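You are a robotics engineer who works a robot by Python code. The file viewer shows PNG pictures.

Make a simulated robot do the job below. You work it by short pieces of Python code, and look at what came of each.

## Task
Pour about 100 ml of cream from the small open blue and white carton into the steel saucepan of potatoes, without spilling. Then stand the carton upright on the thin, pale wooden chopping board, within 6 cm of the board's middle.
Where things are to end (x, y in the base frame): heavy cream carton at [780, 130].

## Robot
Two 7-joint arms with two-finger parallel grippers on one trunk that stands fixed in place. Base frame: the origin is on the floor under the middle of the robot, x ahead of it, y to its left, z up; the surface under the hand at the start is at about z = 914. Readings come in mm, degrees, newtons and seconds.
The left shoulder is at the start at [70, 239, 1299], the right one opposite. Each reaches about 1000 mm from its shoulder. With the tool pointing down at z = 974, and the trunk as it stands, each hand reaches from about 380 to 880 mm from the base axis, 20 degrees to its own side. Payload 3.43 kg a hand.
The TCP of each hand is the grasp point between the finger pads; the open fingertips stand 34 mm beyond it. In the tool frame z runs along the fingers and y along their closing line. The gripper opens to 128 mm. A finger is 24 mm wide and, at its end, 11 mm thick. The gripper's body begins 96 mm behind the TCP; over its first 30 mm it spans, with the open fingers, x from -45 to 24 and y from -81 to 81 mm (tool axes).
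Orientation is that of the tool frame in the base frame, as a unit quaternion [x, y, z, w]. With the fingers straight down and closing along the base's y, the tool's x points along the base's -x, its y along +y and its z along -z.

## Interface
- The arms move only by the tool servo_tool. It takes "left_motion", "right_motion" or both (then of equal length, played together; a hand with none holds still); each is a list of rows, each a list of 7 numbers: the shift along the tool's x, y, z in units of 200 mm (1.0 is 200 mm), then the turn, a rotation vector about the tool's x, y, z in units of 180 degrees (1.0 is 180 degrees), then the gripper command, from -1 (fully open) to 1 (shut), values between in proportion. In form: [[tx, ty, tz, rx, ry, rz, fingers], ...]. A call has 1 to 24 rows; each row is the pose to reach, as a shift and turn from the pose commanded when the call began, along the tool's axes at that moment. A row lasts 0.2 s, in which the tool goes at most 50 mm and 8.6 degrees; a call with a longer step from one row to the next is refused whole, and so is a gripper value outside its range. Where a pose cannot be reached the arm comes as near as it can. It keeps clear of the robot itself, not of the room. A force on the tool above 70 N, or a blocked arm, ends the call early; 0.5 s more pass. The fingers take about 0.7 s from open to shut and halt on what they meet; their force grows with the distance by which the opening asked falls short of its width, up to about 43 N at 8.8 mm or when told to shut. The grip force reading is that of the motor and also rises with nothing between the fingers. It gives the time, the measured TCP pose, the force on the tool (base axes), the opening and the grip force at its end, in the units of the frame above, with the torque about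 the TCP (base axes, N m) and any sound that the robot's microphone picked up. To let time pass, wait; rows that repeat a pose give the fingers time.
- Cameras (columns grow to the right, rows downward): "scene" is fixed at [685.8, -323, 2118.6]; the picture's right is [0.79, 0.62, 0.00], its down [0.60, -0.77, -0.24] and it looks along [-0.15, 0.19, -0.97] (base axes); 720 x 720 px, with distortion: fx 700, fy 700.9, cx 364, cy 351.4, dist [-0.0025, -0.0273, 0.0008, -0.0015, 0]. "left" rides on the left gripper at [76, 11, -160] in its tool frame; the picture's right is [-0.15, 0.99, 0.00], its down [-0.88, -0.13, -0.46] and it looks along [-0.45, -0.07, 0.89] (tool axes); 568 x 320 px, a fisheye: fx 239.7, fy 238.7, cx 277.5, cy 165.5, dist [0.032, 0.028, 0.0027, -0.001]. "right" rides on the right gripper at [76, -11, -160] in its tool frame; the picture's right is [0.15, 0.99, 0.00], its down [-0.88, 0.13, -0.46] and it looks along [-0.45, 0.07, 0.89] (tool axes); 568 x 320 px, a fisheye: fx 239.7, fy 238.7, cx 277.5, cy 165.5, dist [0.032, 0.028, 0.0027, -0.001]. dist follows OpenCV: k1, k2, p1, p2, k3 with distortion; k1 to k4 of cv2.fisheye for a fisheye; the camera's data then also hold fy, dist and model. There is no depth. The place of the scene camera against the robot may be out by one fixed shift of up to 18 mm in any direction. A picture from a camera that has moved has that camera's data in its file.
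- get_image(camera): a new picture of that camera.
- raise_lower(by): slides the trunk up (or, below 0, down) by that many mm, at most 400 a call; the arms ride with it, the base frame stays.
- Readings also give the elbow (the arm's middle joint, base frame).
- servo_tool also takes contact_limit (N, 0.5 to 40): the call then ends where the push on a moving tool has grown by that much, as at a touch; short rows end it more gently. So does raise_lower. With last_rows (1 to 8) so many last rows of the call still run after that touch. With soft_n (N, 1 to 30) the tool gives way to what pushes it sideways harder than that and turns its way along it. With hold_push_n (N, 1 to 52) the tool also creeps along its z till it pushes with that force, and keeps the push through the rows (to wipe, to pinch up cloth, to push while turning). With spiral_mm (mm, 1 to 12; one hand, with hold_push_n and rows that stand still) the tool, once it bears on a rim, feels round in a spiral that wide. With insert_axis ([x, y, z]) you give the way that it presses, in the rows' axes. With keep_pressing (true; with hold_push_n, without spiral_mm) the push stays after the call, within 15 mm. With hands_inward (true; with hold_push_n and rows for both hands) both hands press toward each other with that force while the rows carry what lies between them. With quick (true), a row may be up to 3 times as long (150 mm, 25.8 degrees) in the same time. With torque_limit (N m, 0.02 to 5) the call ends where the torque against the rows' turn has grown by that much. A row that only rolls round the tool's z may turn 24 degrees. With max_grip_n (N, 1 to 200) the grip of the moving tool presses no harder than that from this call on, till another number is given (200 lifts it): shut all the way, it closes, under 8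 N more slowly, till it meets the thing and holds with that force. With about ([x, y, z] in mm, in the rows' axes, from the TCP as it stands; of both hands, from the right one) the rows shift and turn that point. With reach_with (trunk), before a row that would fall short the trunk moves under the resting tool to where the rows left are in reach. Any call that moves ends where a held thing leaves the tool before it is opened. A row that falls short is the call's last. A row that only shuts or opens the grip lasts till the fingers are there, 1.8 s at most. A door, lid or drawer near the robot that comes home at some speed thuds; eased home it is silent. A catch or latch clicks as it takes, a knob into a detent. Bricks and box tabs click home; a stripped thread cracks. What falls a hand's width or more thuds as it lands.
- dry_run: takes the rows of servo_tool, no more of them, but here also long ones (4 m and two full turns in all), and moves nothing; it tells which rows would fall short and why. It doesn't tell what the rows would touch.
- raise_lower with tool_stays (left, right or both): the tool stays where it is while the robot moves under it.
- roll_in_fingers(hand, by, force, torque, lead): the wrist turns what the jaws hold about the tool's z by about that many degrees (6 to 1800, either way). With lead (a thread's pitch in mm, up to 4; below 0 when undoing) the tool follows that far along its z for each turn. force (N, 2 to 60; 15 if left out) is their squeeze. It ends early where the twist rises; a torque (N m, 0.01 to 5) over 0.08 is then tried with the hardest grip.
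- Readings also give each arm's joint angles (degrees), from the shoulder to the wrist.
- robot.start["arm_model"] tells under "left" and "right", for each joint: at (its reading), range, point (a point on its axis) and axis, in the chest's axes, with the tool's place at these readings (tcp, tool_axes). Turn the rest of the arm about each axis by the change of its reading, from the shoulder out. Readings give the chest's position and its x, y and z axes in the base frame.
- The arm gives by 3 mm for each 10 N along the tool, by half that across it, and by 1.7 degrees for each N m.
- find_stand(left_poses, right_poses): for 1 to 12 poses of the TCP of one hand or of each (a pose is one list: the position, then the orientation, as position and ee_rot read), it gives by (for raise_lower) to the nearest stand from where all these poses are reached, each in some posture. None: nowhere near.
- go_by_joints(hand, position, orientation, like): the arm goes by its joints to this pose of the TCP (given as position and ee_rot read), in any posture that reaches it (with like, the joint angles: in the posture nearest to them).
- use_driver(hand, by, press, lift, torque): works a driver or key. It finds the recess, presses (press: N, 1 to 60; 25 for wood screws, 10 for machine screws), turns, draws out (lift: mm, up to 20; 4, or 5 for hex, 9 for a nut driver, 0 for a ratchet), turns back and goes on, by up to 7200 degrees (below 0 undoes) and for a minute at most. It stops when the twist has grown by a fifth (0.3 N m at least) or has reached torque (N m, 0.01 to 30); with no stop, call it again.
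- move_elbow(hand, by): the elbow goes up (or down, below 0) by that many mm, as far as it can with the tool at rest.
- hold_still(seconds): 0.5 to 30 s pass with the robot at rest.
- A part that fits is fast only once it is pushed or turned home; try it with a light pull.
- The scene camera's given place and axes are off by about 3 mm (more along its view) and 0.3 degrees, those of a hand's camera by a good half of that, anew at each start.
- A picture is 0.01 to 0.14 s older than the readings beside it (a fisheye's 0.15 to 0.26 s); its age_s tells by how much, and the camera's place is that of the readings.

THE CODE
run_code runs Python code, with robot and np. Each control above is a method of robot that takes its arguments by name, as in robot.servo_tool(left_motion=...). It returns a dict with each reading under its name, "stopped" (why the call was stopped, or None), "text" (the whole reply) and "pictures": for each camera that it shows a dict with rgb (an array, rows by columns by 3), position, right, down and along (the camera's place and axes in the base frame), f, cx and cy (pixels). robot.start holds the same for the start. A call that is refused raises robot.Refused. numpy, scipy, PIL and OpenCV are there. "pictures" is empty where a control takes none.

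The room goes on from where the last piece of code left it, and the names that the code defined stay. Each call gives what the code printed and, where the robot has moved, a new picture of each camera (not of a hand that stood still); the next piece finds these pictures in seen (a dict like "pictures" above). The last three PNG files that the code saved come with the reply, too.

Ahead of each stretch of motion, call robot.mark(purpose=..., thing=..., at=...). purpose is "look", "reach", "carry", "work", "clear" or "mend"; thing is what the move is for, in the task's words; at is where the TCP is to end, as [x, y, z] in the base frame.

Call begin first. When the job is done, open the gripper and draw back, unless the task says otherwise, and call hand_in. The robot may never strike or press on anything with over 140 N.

Request:
begin()

```text
The code runs in /workdir/runs/start0.
time_s: 0.0
left_position: [419.8, 138.3, 1384.6]
left_ee_rot: [0.0, 1.0, 0.0, -0.001]
left_force: [0.0, 0.1, 0.1]
left_torque: [0.0, 0.0, 0.0]
left_opening: 128.1
left_grasp_force: 0.0
left_joint angles: [121.3, 34.0, -74.0, 112.9, 128.7, -107.8, 89.0]
left_elbow: [385.5, 451.4, 1500.3]
right_position: [370.2, -244.1, 1406.7]
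right_ee_rot: [0.0, 1.0, 0.0, -0.001]
right_force: [-0.5, -0.3, 0.4]
right_torque: [0.04, 0.0, 0.04]
right_opening: 128.0
right_grasp_force: 0.1
right_joint angles: [123.5, 47.6, -68.6, 118.5, -43.9, 115.1, -93.7]
right_elbow: [323.6, -535.2, 1482.7]
trunk travel left (down, up): [-779.0, 161.0]
chest position: [3.4, -0.7, 1298.3]
chest axes: [[1.0, -0.0002, -0.0034], [0.0002, 1.0, 0.0004], [0.0034, -0.0004, 1.0]]
at 0 s; pictures: scene, right, left
```

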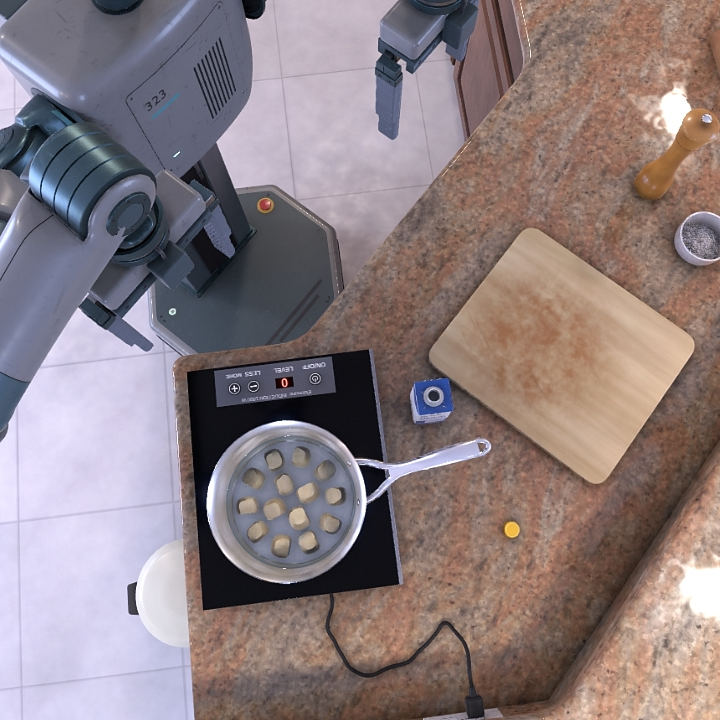

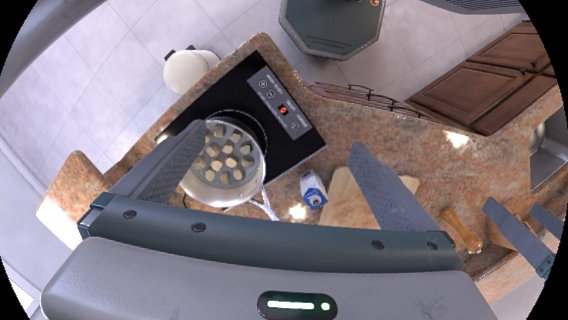

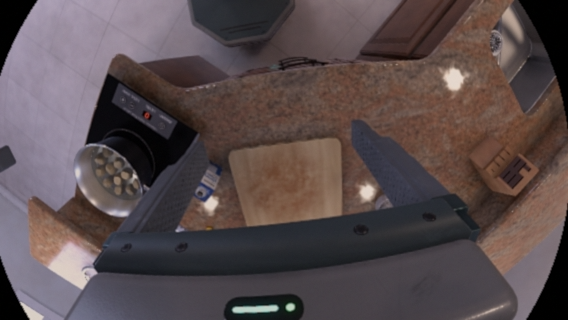

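```python
from PIL import Image
import cv2
S=robot.start
print(S.keys())
for k,p in S['pictures'].items():
    print(k,{a:(b if a!='rgb' else b.shape) for a,b in p.items()})
print(S['arm_model'])
def crop(p,box,sc,name):
    im=Image.fromarray(p['rgb']).crop(box)
    im=im.resize((im.width*sc,im.height*sc),Image.BICUBIC); im.save(name)
P0=S['pictures']
crop(P0['scene'],(390,360,490,460),9,'a.png')
crop(P0['right'],(280,150,360,230),10,'b.png')
crop(P0['left'],(170,140,250,220),10,'c.png')
```

```text
dict_keys(['stopped', 'text', 'time_s', 'left_position', 'left_ee_rot', 'left_force', 'left_torque', 'left_opening', 'left_grasp_force', 'left_joint angles', 'left_elbow', 'right_position', 'right_ee_rot', 'right_force', 'right_torque', 'right_opening', 'right_grasp_force', 'right_joint angles', 'right_elbow', 'trunk travel left (down, up)', 'chest position', 'chest axes', 'pictures', 'arm_model'])
scene {'position': array([ 685.8, -323. , 2118.6]), 'right': array([0.7875, 0.6164, 0.    ]), 'down': array([ 0.599 , -0.7653, -0.2357]), 'along': array([-0.1453,  0.1856, -0.9718]), 'f': 700.0, 'cx': 364.0, 'cy': 351.4, 'fy': 700.9, 'dist': array([-0.0025, -0.0273,  0.0008, -0.0015,  0.    ]), 'model': 'radial', 'age_s': 0.054, 'rgb': (720, 720, 3)}
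right {'position': array([ 294.7, -253.8, 1565.9]), 'right': array([-0.1457,  0.9894,  0.0023]), 'down': array([0.8817, 0.1287, 0.454 ]), 'along': array([ 0.4489,  0.0682, -0.891 ]), 'f': 239.7, 'cx': 277.5, 'cy': 165.5, 'fy': 238.7, 'dist': array([ 0.032 ,  0.028 ,  0.0027, -0.001 ]), 'model': 'fisheye', 'age_s': 0.19, 'rgb': (320, 568, 3)}
left {'position': array([ 343.2,  150.6, 1542.9]), 'right': array([1.48e-01, 9.89e-01, 6.00e-04]), 'down': array([ 0.881 , -0.1321,  0.4544]), 'along': array([ 0.4495, -0.0668, -0.8908]), 'f': 239.7, 'cx': 277.5, 'cy': 165.5, 'fy': 238.7, 'dist': array([ 0.032 ,  0.028 ,  0.0027, -0.001 ]), 'model': 'fisheye', 'age_s': 0.232, 'rgb': (320, 568, 3)}
{'left': {'at': [121.28, 34.01, -74.05, 112.92, 128.66, -107.79, 88.96], 'range': [[-66.0, 170.0], [-23.0, 147.0], [-147.0, 147.0], [2.0, 144.0], [-164.0, 164.0], [-115.0, 115.0], [-172.0, 172.0]], 'point': [[65.6, 163.8, 0.5], [65.6, 240.0, 0.5], [156.5, 311.9, 56.1], [378.8, 453.7, 202.6], [405.6, 357.8, 255.2], [409.1, 140.0, 325.3], [409.4, 139.9, 270.3]], 'axis': [[0.0, -1.0, 0.0004], [-0.5221, 0.0004, 0.8529], [-0.707, -0.5595, -0.4326], [0.6331, -0.2282, -0.7397], [-0.0149, 0.9518, -0.3064], [-0.9998, -0.0175, -0.0058], [-0.0058, 0.0007, 1.0]], 'slides': [False, False, False, False, False, False, False], 'tcp': [410.4, 139.8, 89.3], 'tool_axes': [[-1.0, 0.0006, -0.0058], [0.0006, 1.0, -0.0007], [0.0058, -0.0007, -1.0]]}, 'right': {'at': [123.54, 47.64, -68.58, 118.52, -43.94, 115.06, -93.75], 'range': [[-66.0, 170.0], [-23.0, 147.0], [-147.0, 147.0], [2.0, 144.0], [-164.0, 164.0], [-115.0, 115.0], [-172.0, 172.0]], 'point': [[65.6, -162.7, 0.7], [65.6, -238.9, 0.7], [137.6, -333.8, 48.8], [317.7, -534.9, 183.5], [345.7, -448.9, 250.5], [358.7, -242.0, 347.4], [359.0, -242.0, 292.4]],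 'axis': [[0.0, -1.0, 0.0004], [0.5553, -0.0004, -0.8316], [0.5604, -0.7387, 0.3745], [-0.7414, -0.2458, 0.6245], [0.0569, 0.9041, 0.4234], [-0.9978, 0.0655, -0.0057], [0.0057, -0.0005, -1.0]], 'slides': [False, False, False, False, False, False, False], 'tcp': [360.0, -242.1, 111.4], 'tool_axes': [[-1.0, 0.0001, -0.0057], [0.0001, 1.0, -0.0005], [0.0057, -0.0005, -1.0]]}}
at 0 s; pictures: a.png, b.png, c.png
```

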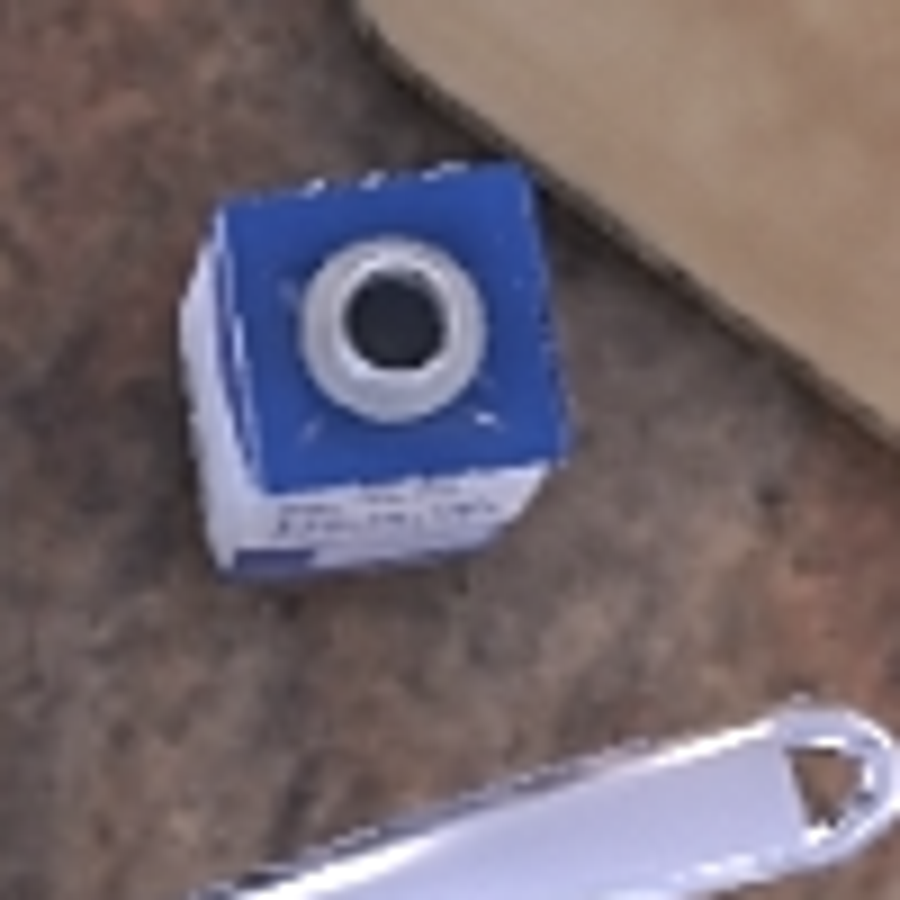

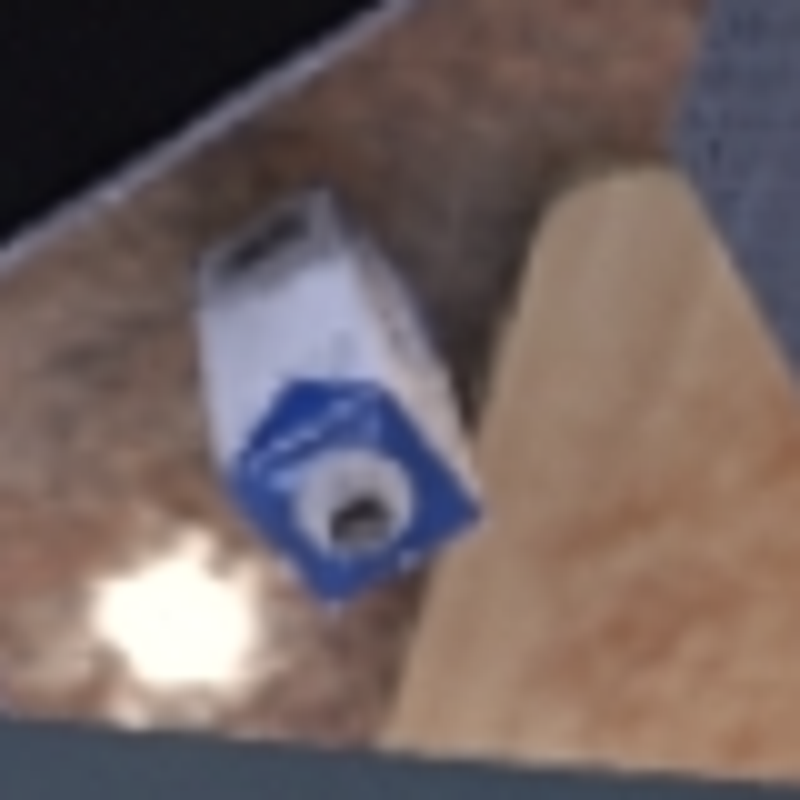

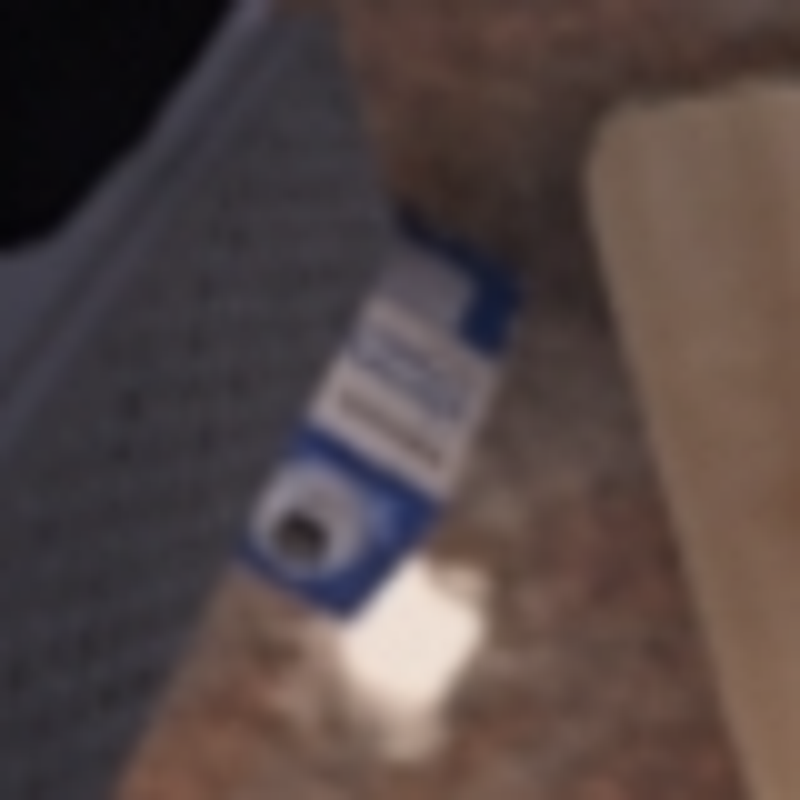

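```python
from scipy.spatial.transform import Rotation as R
from scipy.optimize import least_squares
np.set_printoptions(precision=2,suppress=True,linewidth=150)
def Km(p): return np.array([[p['f'],0,p['cx']],[0,p['fy'],p['cy']],[0,0,1.]])
def Rm(p): return np.array([p['right'],p['down'],p['along']])
def ray(p,u,v):
    pt=np.array([[[u,v]]],float)
    if p['model']=='fisheye': n=cv2.fisheye.undistortPoints(pt,Km(p),np.array(p['dist'],float))[0,0]
    else: n=cv2.undistortPoints(pt,Km(p),np.array(p['dist'],float))[0,0]
    d=Rm(p).T@np.array([n[0],n[1],1]); return d/np.linalg.norm(d)
def onz(p,u,v,z):
    d=ray(p,u,v); o=np.array(p['position']); return o+d*(z-o[2])/d[2]
def proj(p,X):
    X=np.atleast_2d(np.array(X,float)); c=(X-p['position'])@Rm(p).T
    if p['model']=='fisheye':
        r=np.hypot(c[:,0],c[:,1]); th=np.arctan2(r,c[:,2]); k=p['dist']
        td=th*(1+k[0]*th**2+k[1]*th**4+k[2]*th**6+k[3]*th**8)
        return np.c_[p['f']*td*c[:,0]/r+p['cx'],p['fy']*td*c[:,1]/r+p['cy']]
    return cv2.projectPoints(c.reshape(-1,1,3),np.zeros(3),np.zeros(3),Km(p),np.array(p['dist'],float))[0].reshape(-1,2)
def tri(obs):
    A=np.zeros((3,3));b=np.zeros(3)
    for p,u,v in obs:
        d=ray(p,u,v);M=np.eye(3)-np.outer(d,d);A+=M;b+=M@p['position']
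    X=np.linalg.solve(A,b)
    return X,[ (proj(p,X)[0]-[u,v]).round(1) for p,u,v in obs]
sc,rc,lc=P0['scene'],P0['right'],P0['left']
def a(x,y): return (sc,390+x/9-.5,360+y/9-.5)
def b(x,y): return (rc,280+x/10-.5,150+y/10-.5)
def c(x,y): return (lc,170+x/10-.5,140+y/10-.5)
print('spout',tri([a(396,320),b(358,520),c(298,538)]))
print('spout hands',tri([b(358,520),c(298,538)]))
print('TR',tri([a(525,163),b(485,512),c(443,505)]))
print('BR',tri([a(572,460),b(328,612),c(348,620)]))
print('BL',tri([a(265,492),b(225,482),c(236,557)]))
print('TL',tri([a(220,205),b(378,385),c(305,430)]))
print('bottom',tri([a(180,305),b(325,188),c(400,205)]),tri([a(220,580),b(197,262)]))
for u,v in [(527,226),(698,342),(600,487),(426,357)]: print('board',onz(sc,u,v,924))
for o in [a(180,305),a(220,580),a(490,553),b(325,188),b(197,262),c(527,275)]: print(onz(*o,914))
crop(sc,(180,330,520,630),3,'a.png')
crop(rc,(150,60,350,240),5,'b.png')
crop(lc,(50,70,250,250),5,'c.png')
```

```text
spout (array([ 651.64, -101.01, 1039.  ]), [array([ 0.7, -2.6]), array([-1.6, -1. ]), array([0.4, 1.1])])
spout hands (array([ 646.48,  -98.21, 1046.25]), [array([ 0.2, -0.9]), array([0. , 0.9])])
TR (array([ 652.31,  -62.64, 1028.63]), [array([ 0.5, -2.5]), array([-1.5, -0.7]), array([0.4, 1. ])])
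BR (array([ 689.09, -100.11, 1028.74]), [array([-0., -3.]), array([-1.7, -1.6]), array([0.9, 2.1])])
BL (array([ 657.32, -133.36, 1022.39]), [array([ 4.9, -1.7]), array([-0.9, -0.2]), array([-1.9, -1.2])])
TL (array([ 619.62,  -98.76, 1024.78]), [array([ 4.1, -1.6]), array([-0.9, -0. ]), array([-1.7, -1.3])])
bottom (array([615.89, -98.42, 909.54]), [array([ 2.1, -1.3]), array([-0.5, -1.1]), array([-0.6,  0.6])]) (array([ 652.52, -135.15,  907.22]), [array([ 1.6, -2.4]), array([-1.5, -0.2])])
board [597.22 276.62 924.  ]
board [961.9  283.05 924.  ]
board [963.88 -34.53 924.  ]
board [599.01 -35.78 924.  ]
[ 614.68 -103.28  914.  ]
[ 653.04 -141.15  914.  ]
[ 690.79 -105.01  914.  ]
[617.37 -96.94 914.  ]
[ 648.93 -131.43  914.  ]
[640.94 -61.52 914.  ]
at 0 s; pictures: a.png, b.png, c.png
```

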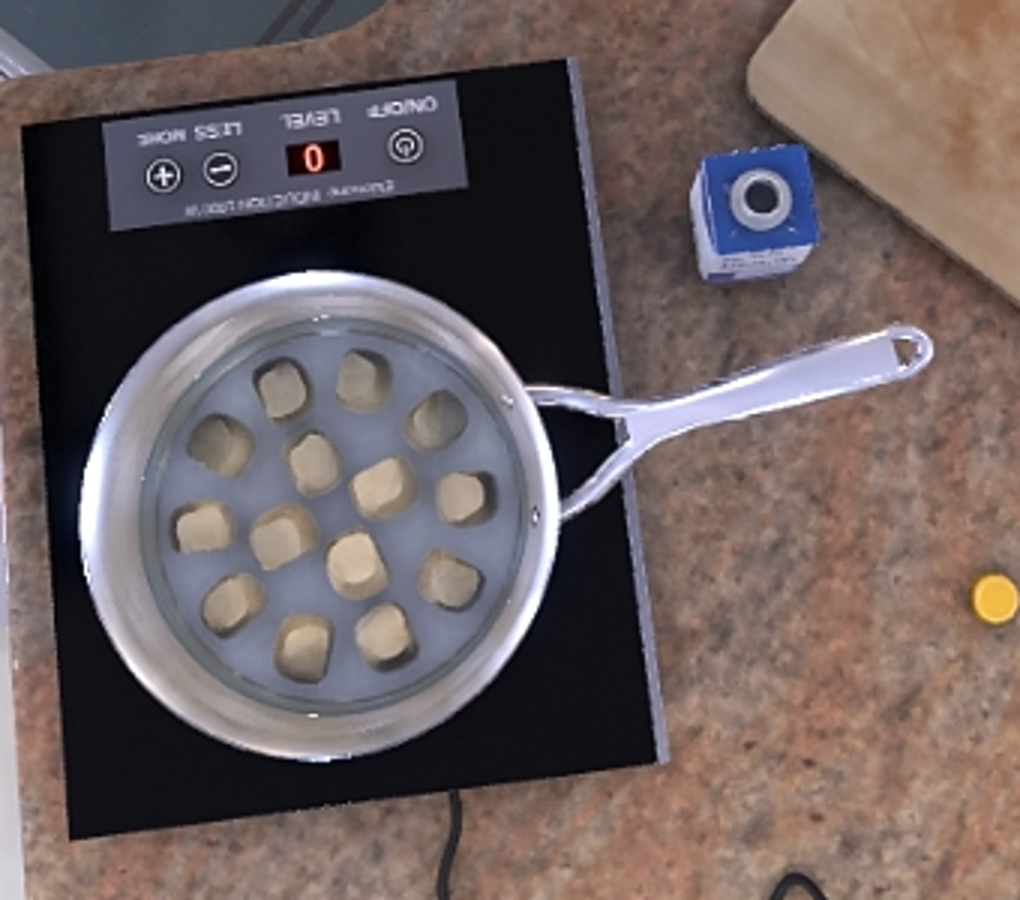

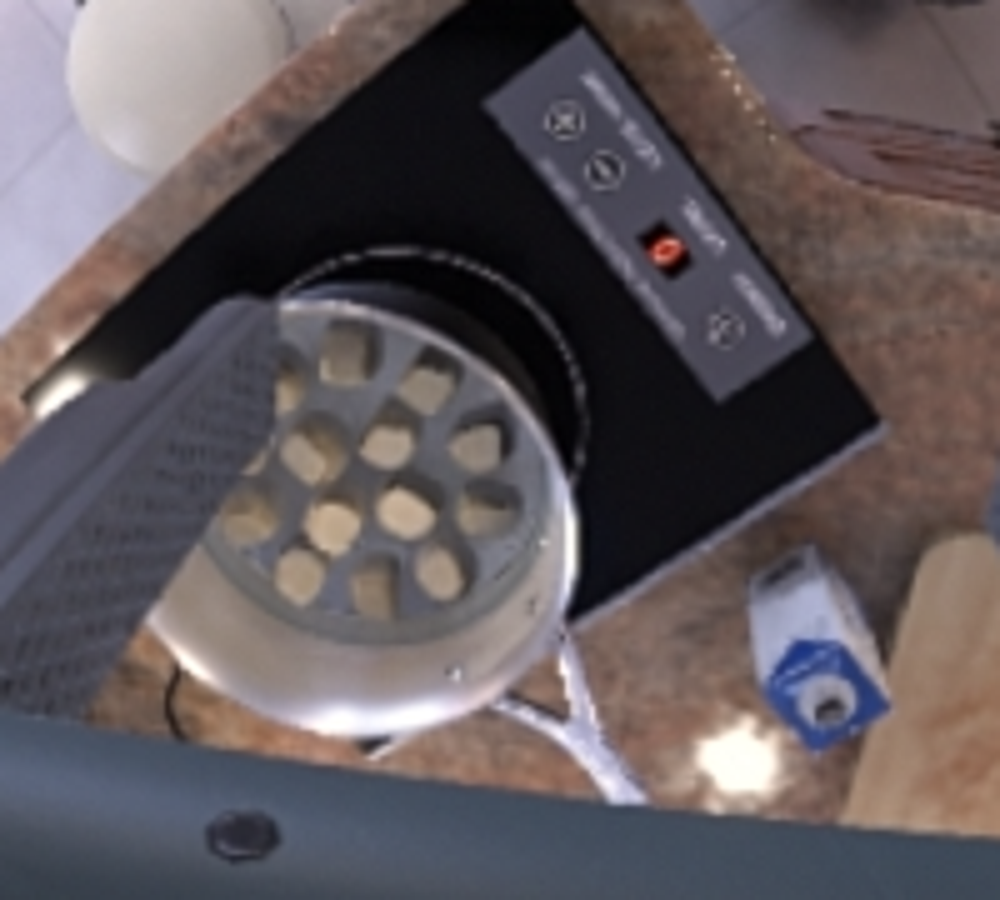

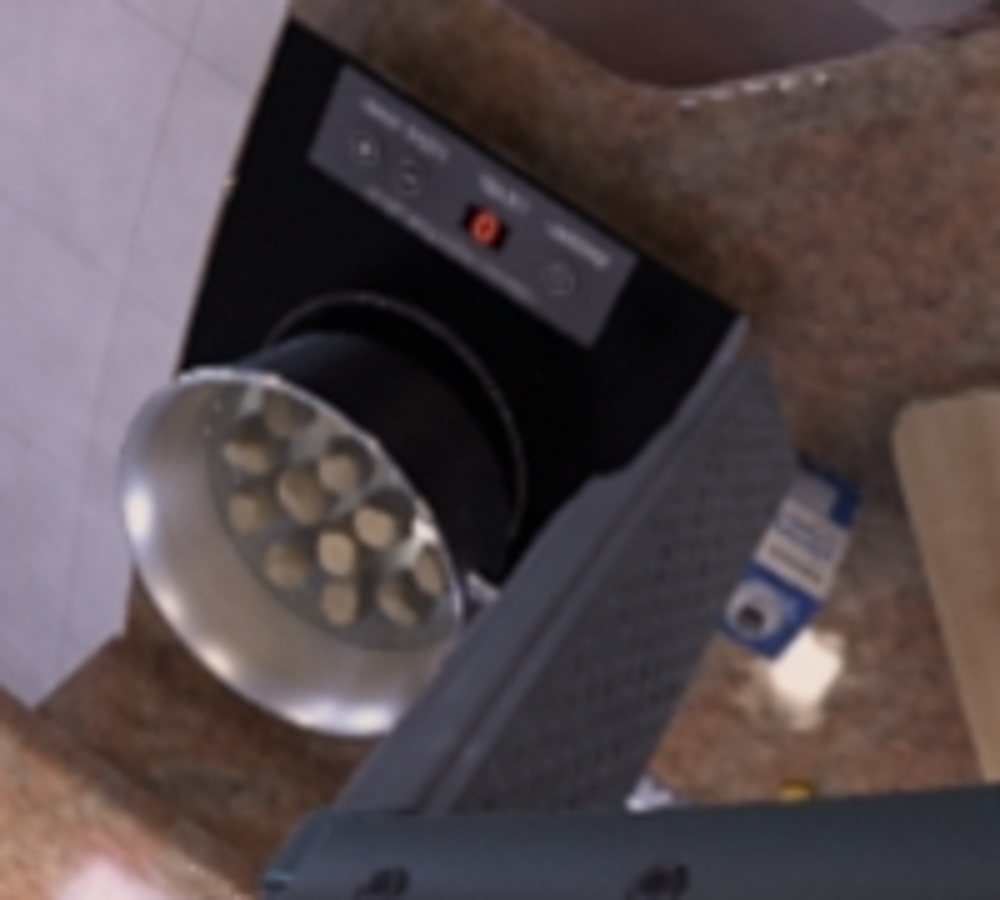

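```python
def a2(x,y): return (180+x/3-.5,330+y/3-.5)
def b2(x,y): return (150+x/5-.5,60+y/5-.5)
def c2(x,y): return (50+x/5-.5,70+y/5-.5)
pts={'zero':(a2(314,159),b2(667,250),c2(485,227)),
'plus':(a2(163,176),b2(564,121),c2(365,148)),
'minus':(a2(221,170),b2(603,171),c2(408,177)),
'on':(a2(405,146),b2(723,329),c2(559,277)),
'pan1':(a2(467,187),b2(720,403),c2(588,348)),
'pan2':(a2(112,231),b2(482,102),c2(308,157)),
'pan3':(a2(455,81),b2(814,338),c2(637,257)),
'hobc':(a2(567,59),b2(880,420),c2(738,316)),
'spout':(a(396,320)[1:],b(358,520)[1:],c(298,538)[1:]),
'TR':(a(525,163)[1:],b(485,512)[1:],c(443,505)[1:]),
'pot1':(a2(354,563),b2(332,525),c2(336,552)),
'pot2':(a2(378,487),b2(405,511),c2(375,526)),
}
def adj(p,v):
    q=dict(p); r=R.from_rotvec(np.radians(v[3:]))
    q['position']=p['position']+v[:3]
    for k in('right','down','along'): q[k]=r.apply(p[k])
    return q
X0=np.array([tri([(p,*o) for p,o in zip((sc,rc,lc),v)])[0] for v in pts.values()])
def res(x):
    cams=[adj(p,x[6*i:6*i+6]) for i,p in enumerate((sc,rc,lc))]
    X=x[18:].reshape(-1,3); r=[]
    for i,p in enumerate(cams):
        r+=list(((proj(p,X)-np.array([v[i] for v in pts.values()]))/0.5).ravel())
    r+=list(x[:3]/9)+list(x[3:6]/.25)+list(x[6:9]/1.5)+list(x[9:12]/.18)+list(x[12:15]/1.5)+list(x[15:18]/.18)
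    return r
o=least_squares(res,np.r_[np.zeros(18),X0.ravel()]); print(o.cost,o.x[:18].reshape(3,6))
for k,X in zip(pts,o.x[18:].reshape(-1,3)): print(k,X)
camadj=o.x[:18].reshape(3,6)
SC,RC,LC=[adj(p,camadj[i]) for i,p in enumerate((sc,rc,lc))]
rim=[(SC,a2(*q)) for q in [(320,269),(81,520),(325,761),(559,510),(150,345),(490,343),(152,690),(492,687)]]+[(RC,b2(*q)) for q in [(300,296),(579,535),(350,736),(180,665),(490,375),(500,692)]]+[(LC,c2(*q)) for q in [(120,490),(220,367),(340,732),(400,465),(200,645),(465,600)]]
def rr(x): return [np.linalg.norm(onz(p,*q,x[2])[:2]-x[:2])-x[3] for p,q in rim]
o2=least_squares(rr,[590,-370,1080,110]); print('rim',o2.x,np.array(rr(o2.x)))
print('fork',tri([(SC,*a2(640,425)),(RC,*b2(590,740))]))
print('hend',tri([(SC,*a2(925,345)),(LC,*c2(650,785))]))
for z in (1080,1100,1120,1140): print(onz(SC,*a2(935,345),z))
for u,v in [(527,226),(698,342),(600,487),(426,357)]: print('board',onz(SC,u,v,924))
for o_ in [a(180,305),a(220,580),a(490,553)]: print(onz(SC,*o_[1:],914))
for o_ in [b(325,188),b(197,262)]: print(onz(RC,*o_[1:],914))
print(onz(LC,*c(527,275)[1:],914))
print('BR',tri([(SC,*a(572,460)[1:]),(RC,*b(328,612)[1:]),(LC,*c(348,620)[1:])]))
for u,v in [(173,360),(305,332),(345,287),(440,178),(520,75)]: print('edge',onz(SC,u,v,914))
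print('mill',onz(SC,652,183,914),'cup',onz(SC,695,240,914),'cap',onz(SC,512,530,920))
for u,v in [(187,371),(369,349),(399,584),(203,609)]: print('hob',onz(SC,u,v,975))
```

```text
6.198677329128566 [[-4.04  6.56  1.53  0.07  0.11 -0.09]
 [-0.91 -0.12  0.09  0.    0.11 -0.01]
 [ 1.03 -0.06 -0.13 -0.   -0.14  0.15]]
zero [ 434.31 -218.44  964.38]
plus [ 374.75 -278.08  966.51]
minus [ 397.55 -255.68  966.11]
on [ 470.47 -182.02  966.93]
pan1 [ 512.28 -178.2   966.76]
pan2 [ 371.24 -319.41  963.8 ]
pan3 [ 468.81 -134.59  964.34]
hobc [510.58 -86.68 964.07]
spout [ 647.74  -97.85 1044.91]
TR [ 648.52  -59.63 1034.69]
pot1 [ 594.51 -373.28 1007.35]
pot2 [ 580.4  -335.39 1007.4 ]
rim [ 570.63 -360.69 1062.67  117.99] [ 1.72  0.43 -0.58 -1.11  2.12 -1.65 -1.71  0.67  1.87  0.48  2.1   3.6  -3.88 -0.36  1.37 -0.19  1.21 -0.39 -5.87  0.17]
fork (array([ 669.1, -227.5, 1066.3]), [array([ 1.7, -2.1]), array([-1.5, -0.3])])
hend (array([ 731.44, -140.28, 1105.7 ]), [array([-21.3,   1.2]), array([8.9, 7.5])])
[ 760.49 -111.97 1080.  ]
[ 758.98 -115.9  1100.  ]
[ 757.46 -119.83 1120.  ]
[ 755.95 -123.76 1140.  ]
board [591.73 286.1  924.  ]
board [957.01 291.62 924.  ]
board [958.4  -26.55 924.  ]
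board [593.05 -27.05 924.  ]
[608.62 -94.7  914.  ]
[ 646.99 -132.71  914.  ]
[684.86 -96.58 914.  ]
[614.96 -97.19 914.  ]
[ 646.44 -131.67  914.  ]
[644.37 -61.06 914.  ]
BR (array([ 685.02,  -96.95, 1034.56]), [array([-0.7, -0.3]), array([-0.2, -0.7]), array([0.4, 1. ])])
edge [ 242.81 -304.    914.  ]
edge [ 394.45 -120.82  914.  ]
edge [398.33 -10.55 914.  ]
edge [405.5  270.12 914.  ]
edge [397.62 546.71 914.  ]
mill [727.8  509.66 914.  ] cup [852.79 460.96 914.  ] cap [ 882.29 -174.48  920.  ]
hob [ 296.04 -304.36  975.  ]
hob [512.76 -87.41 975.  ]
hob [ 780.96 -355.95  975.  ]
hob [ 564.39 -571.41  975.  ]
at 0 s; pictures: none, as the robot has not moved
```

```python
r=robot.get_image(camera='left'); print(r.keys()); print(r['text'])
for s in (1,1,1):
    r=robot.hold_still(seconds=s); print(r['time_s'],r['left_force'],r['left_torque'],r['right_force'],r['right_torque'])
print(r['text'])
```

```text
dict_keys(['stopped', 'text', 'taken', 'pictures'])
taken
1.0 [-0.3, 0.6, -0.8] [-0.01, 0.01, 0.02] [0.1, 0.0, -0.1] [-0.01, 0.01, 0.02]
2.0 [-0.4, -0.1, 0.3] [0.0, 0.0, -0.03] [0.5, -0.6, 0.4] [-0.01, 0.02, 0.01]
3.0 [-0.6, -0.4, 0.3] [0.04, -0.06, -0.03] [-1.6, 0.8, 0.1] [0.0, 0.0, 0.01]
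time_s: 3.0
left_position: [419.9, 138.0, 1384.9]
left_ee_rot: [0.0, 1.0, 0.0, -0.001]
left_force: [-0.6, -0.4, 0.3]
left_mean force: [-0.02, -0.44, 0.21]
left_torque: [0.04, -0.06, -0.03]
left_opening: 128.1
left_grasp_force: 0.0
left_joint angles: [121.3, 33.9, -74.1, 112.8, 128.7, -107.8, 89.0]
left_elbow: [383.9, 453.3, 1499.2]
right_position: [370.4, -244.5, 1406.9]
right_ee_rot: [0.0, 1.0, 0.0, -0.001]
right_force: [-1.6, 0.8, 0.1]
right_mean force: [-0.04, 0.13, 0.11]
right_torque: [0.0, 0.0, 0.01]
right_opening: 128.0
right_grasp_force: 0.1
right_joint angles: [123.5, 47.7, -68.6, 118.5, -43.9, 115.1, -93.8]
right_elbow: [323.6, -535.2, 1482.7]
trunk travel left (down, up): [-779.0, 161.0]
chest position: [3.4, -0.7, 1298.3]
chest axes: [[1.0, 0.0, -0.0034], [0.0, 1.0, 0.0004], [0.0034, -0.0004, 1.0]]
at 3 s; pictures: scene
```

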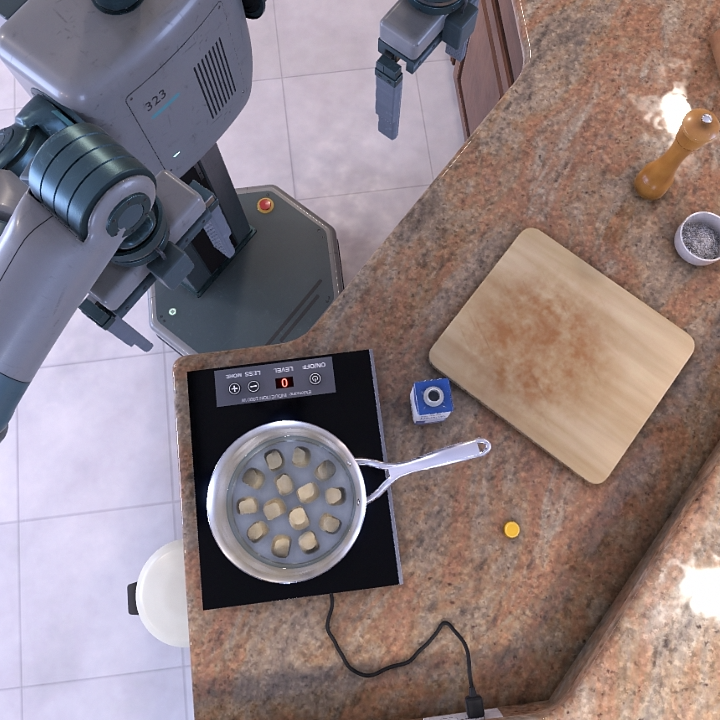

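```python
for s in (10,10,10):
    r=robot.hold_still(seconds=s); print(r['time_s'],r['left_mean force'],r['right_mean force'])
```

```text
13.0 [0.04, -0.02, -0.11] [-0.03, -0.08, -0.06]
23.0 [0.02, 0.02, 0.03] [0.01, 0.08, 0.04]
33.0 [-0.02, -0.03, 0.02] [-0.01, 0.11, 0.06]
at 33 s; pictures: scene
```

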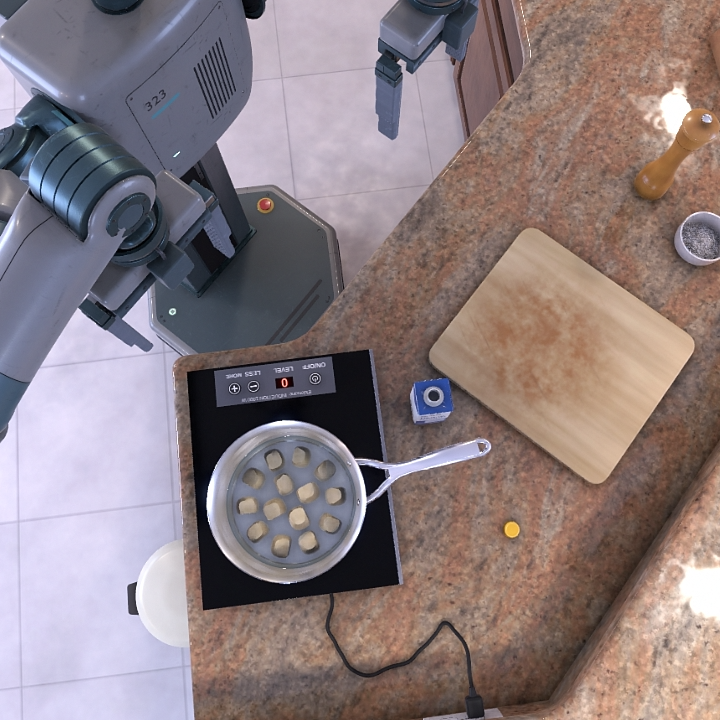

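```python
last=r
AM=S['arm_model']
def fk(h,q,rd=None):
    rd=rd or last
    m=AM[h]; Rr=np.eye(3); t=np.zeros(3); P=[]
    for i in range(7):
        ax=np.array(m['axis'][i]); ax/=np.linalg.norm(ax); p=np.array(m['point'][i])
        P.append(Rr@p+t)
        Ri=R.from_rotvec(ax*np.radians(q[i]-m['at'][i])).as_matrix()
        t=t+Rr@(p-Ri@p); Rr=Rr@Ri
    C=np.array(rd['chest axes']).T; c0=np.array(rd['chest position'])
    return C@(Rr@m['tcp']+t)+c0, R.from_matrix(C@Rr@np.array(m['tool_axes']).T), np.array(P)@C.T+c0
def ori(psi,phi,up=True):
    ps,ph=np.radians([psi,phi]); z=np.array([np.cos(ph)*np.cos(ps),np.cos(ph)*np.sin(ps),-np.sin(ph)])
    y=np.array([np.sin(ps),-np.cos(ps),0])*(1 if up else -1)
    return R.from_matrix(np.array([np.cross(y,z),y,z]).T)
def cur(h,rd=None):
    rd=rd or last
    return np.array(rd[h+'_position']),R.from_quat(rd[h+'_ee_rot'])
def row(p0,R0,p,Rt,g):
    return list(map(float,np.r_[R0.inv().apply(np.array(p)-p0)/200,(R0.inv()*Rt).as_rotvec()/np.pi,g]))
def ik(h,p,Rt,q0,w=0.02):
    rg=np.array(AM[h]['range'])
    def f(q):
        pp,RR,_=fk(h,q); return np.r_[pp-p,(RR*Rt.inv()).as_rotvec()*300,w*(q-q0)]
    o=least_squares(f,np.clip(q0,rg[:,0]+.1,rg[:,1]-.1),bounds=(rg[:,0],rg[:,1]))
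    return o.x,np.linalg.norm(o.fun[:6])
from scipy.spatial.transform import Slerp
def lin(p0,R0,p1,R1,n):
    s=Slerp([0,1],R.concatenate([R0,R1])); return [(p0+(np.array(p1)-p0)*t,s(t)) for t in np.linspace(0,1,n+1)[1:]]
G=np.array([648,-97,985.])
for h,psi in(('left',-45),('right',45)):
  for up in (True,False):
    for phi in (20,35):
        p0,R0=cur(h); Rg=ori(psi,phi,up)
        pre=G-Rg.apply([0,0,130])
        path=lin(p0,R0,pre,Rg,20)+lin(pre,Rg,G,Rg,3)
        d=robot.dry_run(**{h+'_motion':[row(p0,R0,p,Q,-1) for p,Q in path]})
        print(h,up,phi,np.degrees((R0.inv()*Rg).magnitude()).round(),d['text'])
        q=np.array(last[h+'_joint angles'])
        for p,Q in path: q,e=ik(h,p,Q,q)
        print('   ',q,round(e,1),fk(h,q)[2][3])
```

```text
left True 20 143.0 every row is in reach
    [ 19.27  -1.26 -28.09 106.66  23.92 -55.29 167.31] 0.0 [237.41 214.48 904.12]
left True 35 140.0 every row is in reach
    [ 23.89  -7.78 -24.52 106.17  18.22 -77.5  167.1 ] 0.0 [267.29 167.87 924.21]
left False 20 82.0 every row is in reach
    [ 62.65  24.66 -92.05 106.66  -3.02 -40.41  74.17] 0.0 [ 426.38  388.45 1112.48]
left False 35 70.0 every row is in reach
    [ 70.55  22.14 -93.28 106.16  23.92 -47.87  60.58] 0.0 [ 454.13  370.61 1160.61]
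right True 20 143.0 every row is in reach
    [  39.87   45.24  -60.51  113.05 -151.07   26.76   28.78] 0.0 [ 287.59 -523.79 1061.99]
right True 35 140.0 every row is in reach
    [  61.84   46.75  -81.6   114.12 -142.32   37.36   37.34] 0.0 [ 350.75 -529.5  1153.27]
right False 20 82.0 right hand would fall short: row 10, 11, 12, 13, 14, 15, 16, 17, 18, 19 (row 10: joint 4 at its end (1 is at the shoulder); short by 11.0 mm and 2.0 degrees; another posture of the arm reaches the last pose; with reach_with the robot looks for a place from which the rows are in reach)
    [  43.06   46.38  -65.1   113.06 -155.32   25.37 -144.92] 0.0 [ 295.43 -529.31 1076.51]
right False 35 70.0 every row is in reach
    [  60.06   46.54  -79.17  114.12 -141.43   38.32 -144.64] 0.0 [ 347.55 -528.48 1145.31]
at 33 s; pictures: scene
```

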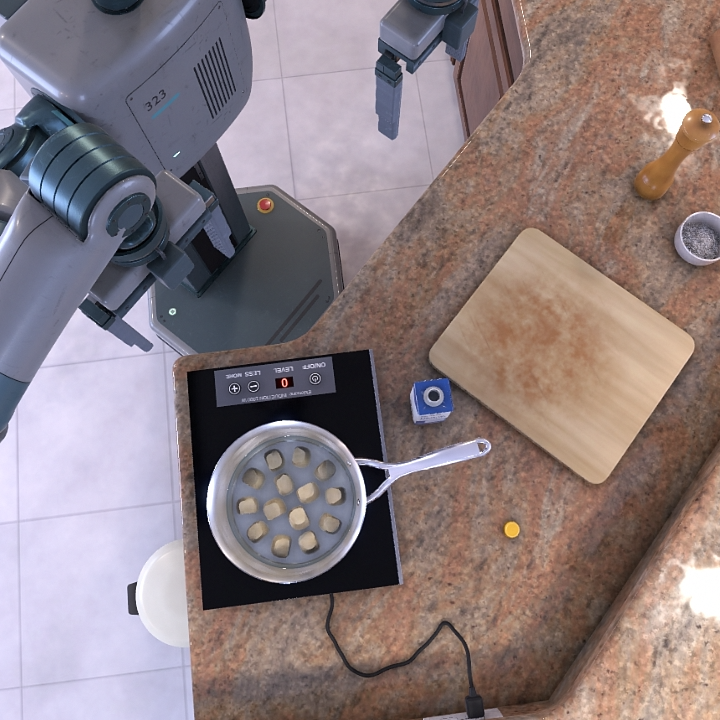

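```python
PHI=25
G=np.array([648,-97,979.]); Rg=ori(-45,PHI,False)
PAN=np.array([571,-361,1063.])
pre=G-Rg.apply([0,0,120])
def ease(n):
    t=np.linspace(0,1,n+1)[1:]; return t*t*(3-2*t)
def line(p0,R0,p1,R1,n):
    s=Slerp([0,1],R.concatenate([R0,R1])); return [(p0+(np.array(p1)-p0)*t,s(min(t,1))) for t in ease(n)]
p0,R0=cur('left')
path=line(p0,R0,pre,Rg,16)
sp_t=Rg.inv().apply([0,0,1045-979]); u_t=Rg.inv().apply([0,0,1])
q=np.array(last['left_joint angles'])
seq=path+lin(pre,Rg,G,Rg,2)+lin(G,Rg,G+[0,0,190],Rg,3)
for rho in (20,40,60,70,80,90,100,110):
    Q=ori(-50,PHI,False)*R.from_rotvec([0,0,np.radians(rho)]); u=Q.apply(u_t)
    p=np.r_[PAN[:2]-Q.apply(sp_t)[:2],1115+65*u[2]]; seq.append((p,Q))
    print(rho,np.degrees(np.arccos(u[2])).round(1),np.degrees(np.arctan2(u[1],u[0])).round(),p)
seq+=lin(*seq[-1],[630,-300,1175],Rg,4); seq+=lin(*seq[-1],[740,30,1150],ori(-30,PHI,False),4); seq+=lin(*seq[-1],[780,130,990],ori(-25,PHI,False),3)
for p,Q in seq:
    q,e=ik('left',p,Q,q); J=fk('left',q)[2]; print(p.round(),q.round(),round(e,1),J[3].round(),J[5].round())
print(robot.dry_run(left_motion=[row(p0,R0,p,Q,-1) for p,Q in seq[3:16:4]+seq[17:33]+seq[-4::3]])['text'])
```

```text
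20 18.1 -144.0 [ 587.65 -349.02 1176.78]
40 36.1 -149.0 [ 604.26 -340.82 1167.51]
60 53.9 -154.0 [ 618.81 -337.38 1153.3 ]
70 62.6 -156.0 [ 624.75 -337.61 1144.87]
80 71.3 -160.0 [ 629.55 -339.14 1135.88]
90 79.7 -163.0 [ 633.07 -341.92 1126.61]
100 87.9 -167.0 [ 635.2  -345.86 1117.34]
110 95.9 -171.0 [ 635.87 -350.86 1108.35]
[ 422.  136. 1381.] [ 120.   34.  -74.  113.  127. -107.   88.] 0.0 [ 386.  452. 1496.] [ 419.  137. 1617.]
[ 426.  131. 1370.] [ 119.   34.  -74.  115.  125. -106.   87.] 0.0 [ 389.  453. 1490.] [ 416.  136. 1605.]
[ 434.  123. 1352.] [ 118.   34.  -74.  117.  121. -103.   87.] 0.0 [ 394.  454. 1480.] [ 411.  134. 1587.]
[ 444.  113. 1329.] [115.  35. -74. 121. 115. -99.  86.] 0.0 [ 400.  456. 1466.] [ 406.  132. 1562.]
[ 455.  101. 1302.] [113.  35. -75. 125. 108. -95.  85.] 0.0 [ 407.  458. 1448.] [ 400.  130. 1530.]
[ 468.   88. 1272.] [109.  35. -76. 129.  99. -91.  84.] 0.0 [ 415.  460. 1426.] [ 394.  129. 1493.]
[ 481.   74. 1240.] [105.  35. -77. 133.  88. -87.  83.] 0.0 [ 423.  461. 1399.] [ 390.  128. 1451.]
[ 495.   59. 1207.] [100.  36. -80. 137.  76. -83.  83.] 0.0 [ 430.  462. 1366.] [ 387.  129. 1405.]
[ 510.   44. 1174.] [ 94.  36. -83. 139.  63. -80.  81.] 0.0 [ 435.  463. 1329.] [ 387.  129. 1357.]
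[ 523.   30. 1142.] [ 88.  36. -86. 139.  50. -76.  79.] 0.0 [ 435.  465. 1289.] [ 390.  130. 1309.]
[ 536.   17. 1112.] [ 82.  36. -89. 138.  37. -71.  76.] 0.0 [ 430.  467. 1251.] [ 395.  131. 1262.]
[ 547.    5. 1085.] [ 77.  37. -91. 136.  27. -65.  73.] 0.0 [ 423.  469. 1218.] [ 401.  131. 1220.]
[ 557.   -6. 1062.] [ 73.  37. -92. 133.  18. -60.  72.] 0.0 [ 415.  470. 1190.] [ 408.  132. 1183.]
[ 565.  -13. 1045.] [ 69.  37. -93. 130.  12. -55.  71.] 0.0 [ 408.  469. 1170.] [ 414.  131. 1155.]
[ 569.  -18. 1034.] [ 67.  37. -93. 128.   8. -52.  70.] 0.0 [ 404.  468. 1157.] [ 418.  131. 1136.]
[ 571.  -20. 1030.] [ 66.  37. -93. 128.   6. -51.  70.] 0.0 [ 402.  468. 1152.] [ 420.  131. 1129.]
[ 610.  -59. 1004.] [ 66.  30. -93. 118.   6. -47.  70.] 0.0 [ 421.  427. 1138.] [ 458.   93. 1104.]
[648. -97. 979.] [ 65.  24. -93. 106.   6. -42.  70.] 0.0 [ 435.  383. 1126.] [ 497.   54. 1079.]
[ 648.  -97. 1042.] [ 72.  25. -92. 111.  13. -46.  69.] 0.0 [ 451.  388. 1171.] [ 497.   54. 1142.]
[ 648.  -97. 1106.] [ 79.  25. -91. 114.  21. -49.  68.] 0.0 [ 463.  391. 1219.] [ 497.   54. 1205.]
[ 648.  -97. 1169.] [ 86.  25. -90. 116.  29. -51.  67.] 0.0 [ 470.  391. 1268.] [ 497.   54. 1269.]
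[ 588. -349. 1177.] [ 92.  -8. -95.  95.  28. -54.  58.] 0.0 [ 489.  149. 1307.] [ 450. -185. 1277.]
[ 604. -341. 1168.] [  97.   -8. -103.   93.   28.  -47.   46.] 0.0 [ 487.  152. 1344.] [ 467. -177. 1267.]
[ 619. -337. 1153.] [ 102.   -9. -111.   91.   25.  -42.   36.] 0.0 [ 481.  142. 1374.] [ 481. -174. 1253.]
[ 625. -338. 1145.] [ 104.  -10. -114.   90.   23.  -39.   31.] 0.0 [ 477.  134. 1385.] [ 487. -174. 1245.]
[ 630. -339. 1136.] [ 105.  -12. -118.   89.   21.  -37.   27.] 0.0 [ 472.  123. 1394.] [ 492. -175. 1236.]
[ 633. -342. 1127.] [ 107.  -14. -122.   87.   19.  -36.   23.] 0.0 [ 466.  110. 1401.] [ 496. -178. 1226.]
[ 635. -346. 1117.] [ 108.  -16. -125.   86.   16.  -34.   19.] 0.0 [ 459.   95. 1407.] [ 498. -182. 1217.]
[ 636. -351. 1108.] [ 109.  -19. -129.   85.   14.  -34.   15.] 0.0 [ 451.   79. 1411.] [ 498. -187. 1208.]
[ 634. -338. 1125.] [ 104.  -12. -119.   88.   19.  -39.   27.] 0.0 [ 473.  120. 1384.] [ 493. -176. 1222.]
[ 633. -325. 1142.] [  98.   -7. -109.   91.   22.  -45.   40.] 0.0 [ 487.  153. 1348.] [ 487. -166. 1237.]
[ 631. -313. 1158.] [ 92.  -4. -99.  94.  25. -51.  55.] 0.0 [ 494.  176. 1308.] [ 482. -158. 1255.]
[ 630. -300. 1175.] [ 86.  -2. -89.  96.  27. -58.  71.] 0.0 [ 495.  189. 1267.] [ 479. -149. 1275.]
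[ 658. -218. 1169.] [ 85.   7. -89. 103.  26. -59.  72.] 0.0 [ 497.  262. 1262.] [ 497.  -76. 1269.]
[ 685. -135. 1162.] [ 84.  17. -89. 108.  26. -58.  71.] 0.0 [ 487.  332. 1259.] [ 515.   -5. 1262.]
[ 712.  -52. 1156.] [ 84.  26. -89. 110.  26. -55.  70.] 0.0 [ 466.  398. 1258.] [ 535.   66. 1256.]
[ 740.   30. 1150.] [ 84.  34. -89. 110.  27. -50.  68.] 0.0 [ 439.  455. 1259.] [ 555.  137. 1250.]
[ 753.   63. 1097.] [ 78.  37. -90. 107.  21. -46.  69.] 0.0 [ 423.  471. 1225.] [ 565.  165. 1196.]
[ 767.   97. 1043.] [ 73.  39. -90. 103.  15. -41.  71.] 0.0 [ 408.  482. 1193.] [ 576.  193. 1143.]
[780. 130. 990.] [ 67.  40. -88.  97.   9. -36.  72.] 0.0 [ 392.  488. 1162.] [ 586.  220. 1090.]
every row is in reach
at 33 s; pictures: scene
```

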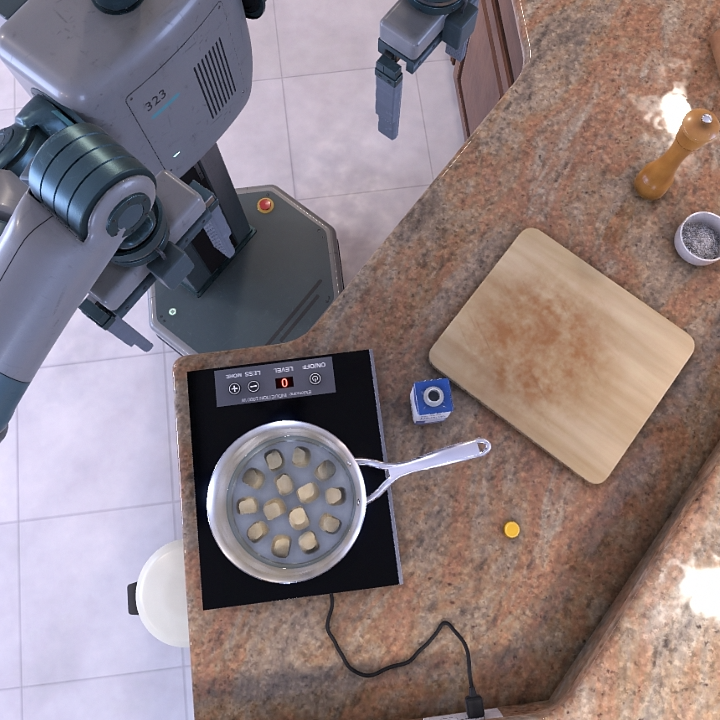

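```python
CMD=list(cur('left'))
def play(path,g,**kw):
    global last
    gs=g if hasattr(g,'__len__') else [g]*len(path)
    r=robot.servo_tool(left_motion=[row(CMD[0],CMD[1],p,Q,gg) for (p,Q),gg in zip(path,gs)],**kw)
    last=r
    if r['stopped']: CMD[:]=cur('left'); print('STOP',r['stopped'])
    else: CMD[:]=[np.array(path[-1][0],float),path[-1][1]]
    return r
def status():
    p,Q=cur('left'); print(last['text']); print('err',p-CMD[0],np.degrees((Q*CMD[1].inv()).as_rotvec()))
gopen=1-2*88/128
robot.mark(purpose='reach',thing='cream carton',at=G.tolist())
p0,R0=CMD
s=Slerp([0,1],R.concatenate([R0,Rg])); ctrl=np.array([520,35,1110.])
path=[((1-t)**2*p0+2*t*(1-t)*ctrl+t*t*pre,s(min(t,1))) for t in ease(17)]
print(max(np.linalg.norm(path[i+1][0]-path[i][0]) for i in range(16)))
r=play(path,list(np.linspace(-1,gopen,17))); status()
```

```text
40.531005013326755
time_s: 37.1
left_position: [571.1, -19.3, 1028.2]
left_ee_rot: [0.323, 0.78, -0.205, 0.495]
left_force: [-0.4, -1.0, -0.3]
left_torque: [-0.04, -0.02, -0.01]
left_opening: 88.0
left_grasp_force: 0.1
left_joint angles: [71.6, 36.3, -99.4, 128.5, 2.9, -51.1, 77.0]
left_elbow: [415.7, 470.2, 1180.4]
right_position: [370.2, -244.3, 1406.7]
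right_ee_rot: [0.0, 1.0, 0.0, -0.001]
right_force: [0.0, -0.5, -0.7]
right_torque: [0.02, 0.0, -0.02]
right_opening: 128.0
right_grasp_force: 0.1
right_joint angles: [123.5, 47.7, -68.6, 118.6, -43.9, 115.0, -93.7]
right_elbow: [323.6, -535.2, 1482.7]
left joints allow a turn about the tool's z of: [300.0, -190.0]
trunk travel left (down, up): [-779.0, 161.0]
chest position: [5.4, 0.0, 1300.1]
chest axes: [[1.0, 0.0, -0.0035], [0.0, 1.0, 0.0005], [0.0035, -0.0005, 1.0]]
err [ 0.    0.8  -1.51] [0.14 0.14 0.01]
at 37 s; pictures: scene, left
```

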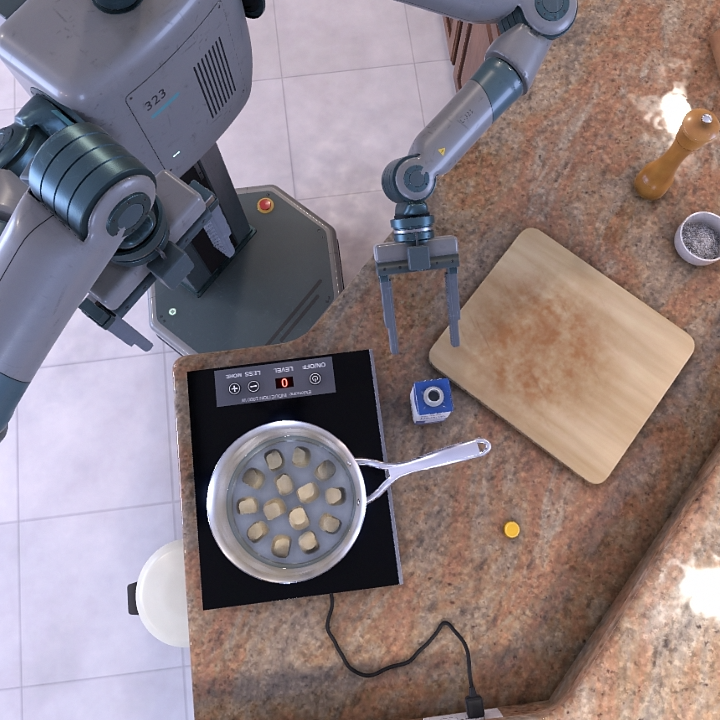

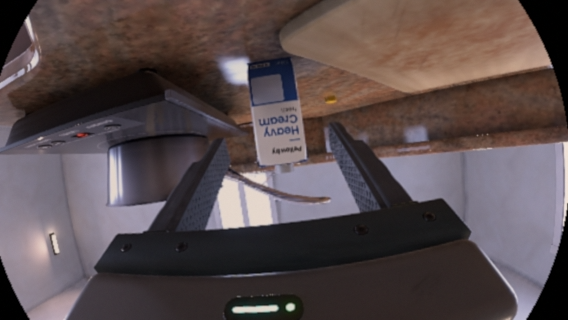

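```python
P1=dict(seen)
def overlay(p,box,s,curves,name):
    im=np.array(Image.fromarray(p['rgb']).crop(box).resize(((box[2]-box[0])*s,(box[3]-box[1])*s),Image.BICUBIC))
    for X in curves:
        uv=(proj(p,X)+.5-box[:2])*s
        for q in uv: cv2.circle(im,tuple(int(round(v)) for v in q),2,(255,0,0),-1)
    Image.fromarray(im).save(name)
f_=np.array([1,-1,0])/2**.5; l_=np.array([1,1,0])/2**.5
box=[np.array([648,-97,z])+26*(i*f_+j*l_) for z in(914,1035) for i in(-1,1) for j in(-1,1)]+[np.array([648,-97,1045])]
an=np.radians(np.arange(0,360,6)); rimX=PAN+118*np.c_[np.cos(an),np.sin(an),0*an]
overlay(P1['left'],(220,45,340,185),7,[box],'a.png')
overlay(P1['left'],(80,100,340,230),4,[box,rimX],'b.png')
p,Q=cur('left'); tips=[p+Q.apply([x,y,34]) for x in(-12,12) for y in(-55,-44,44,55)]
overlay(adj(P1['scene'],camadj[0]),(360,230,490,440),5,[box,tips],'c.png')
```

```text
at 37 s; pictures: a.png, b.png, c.png
```

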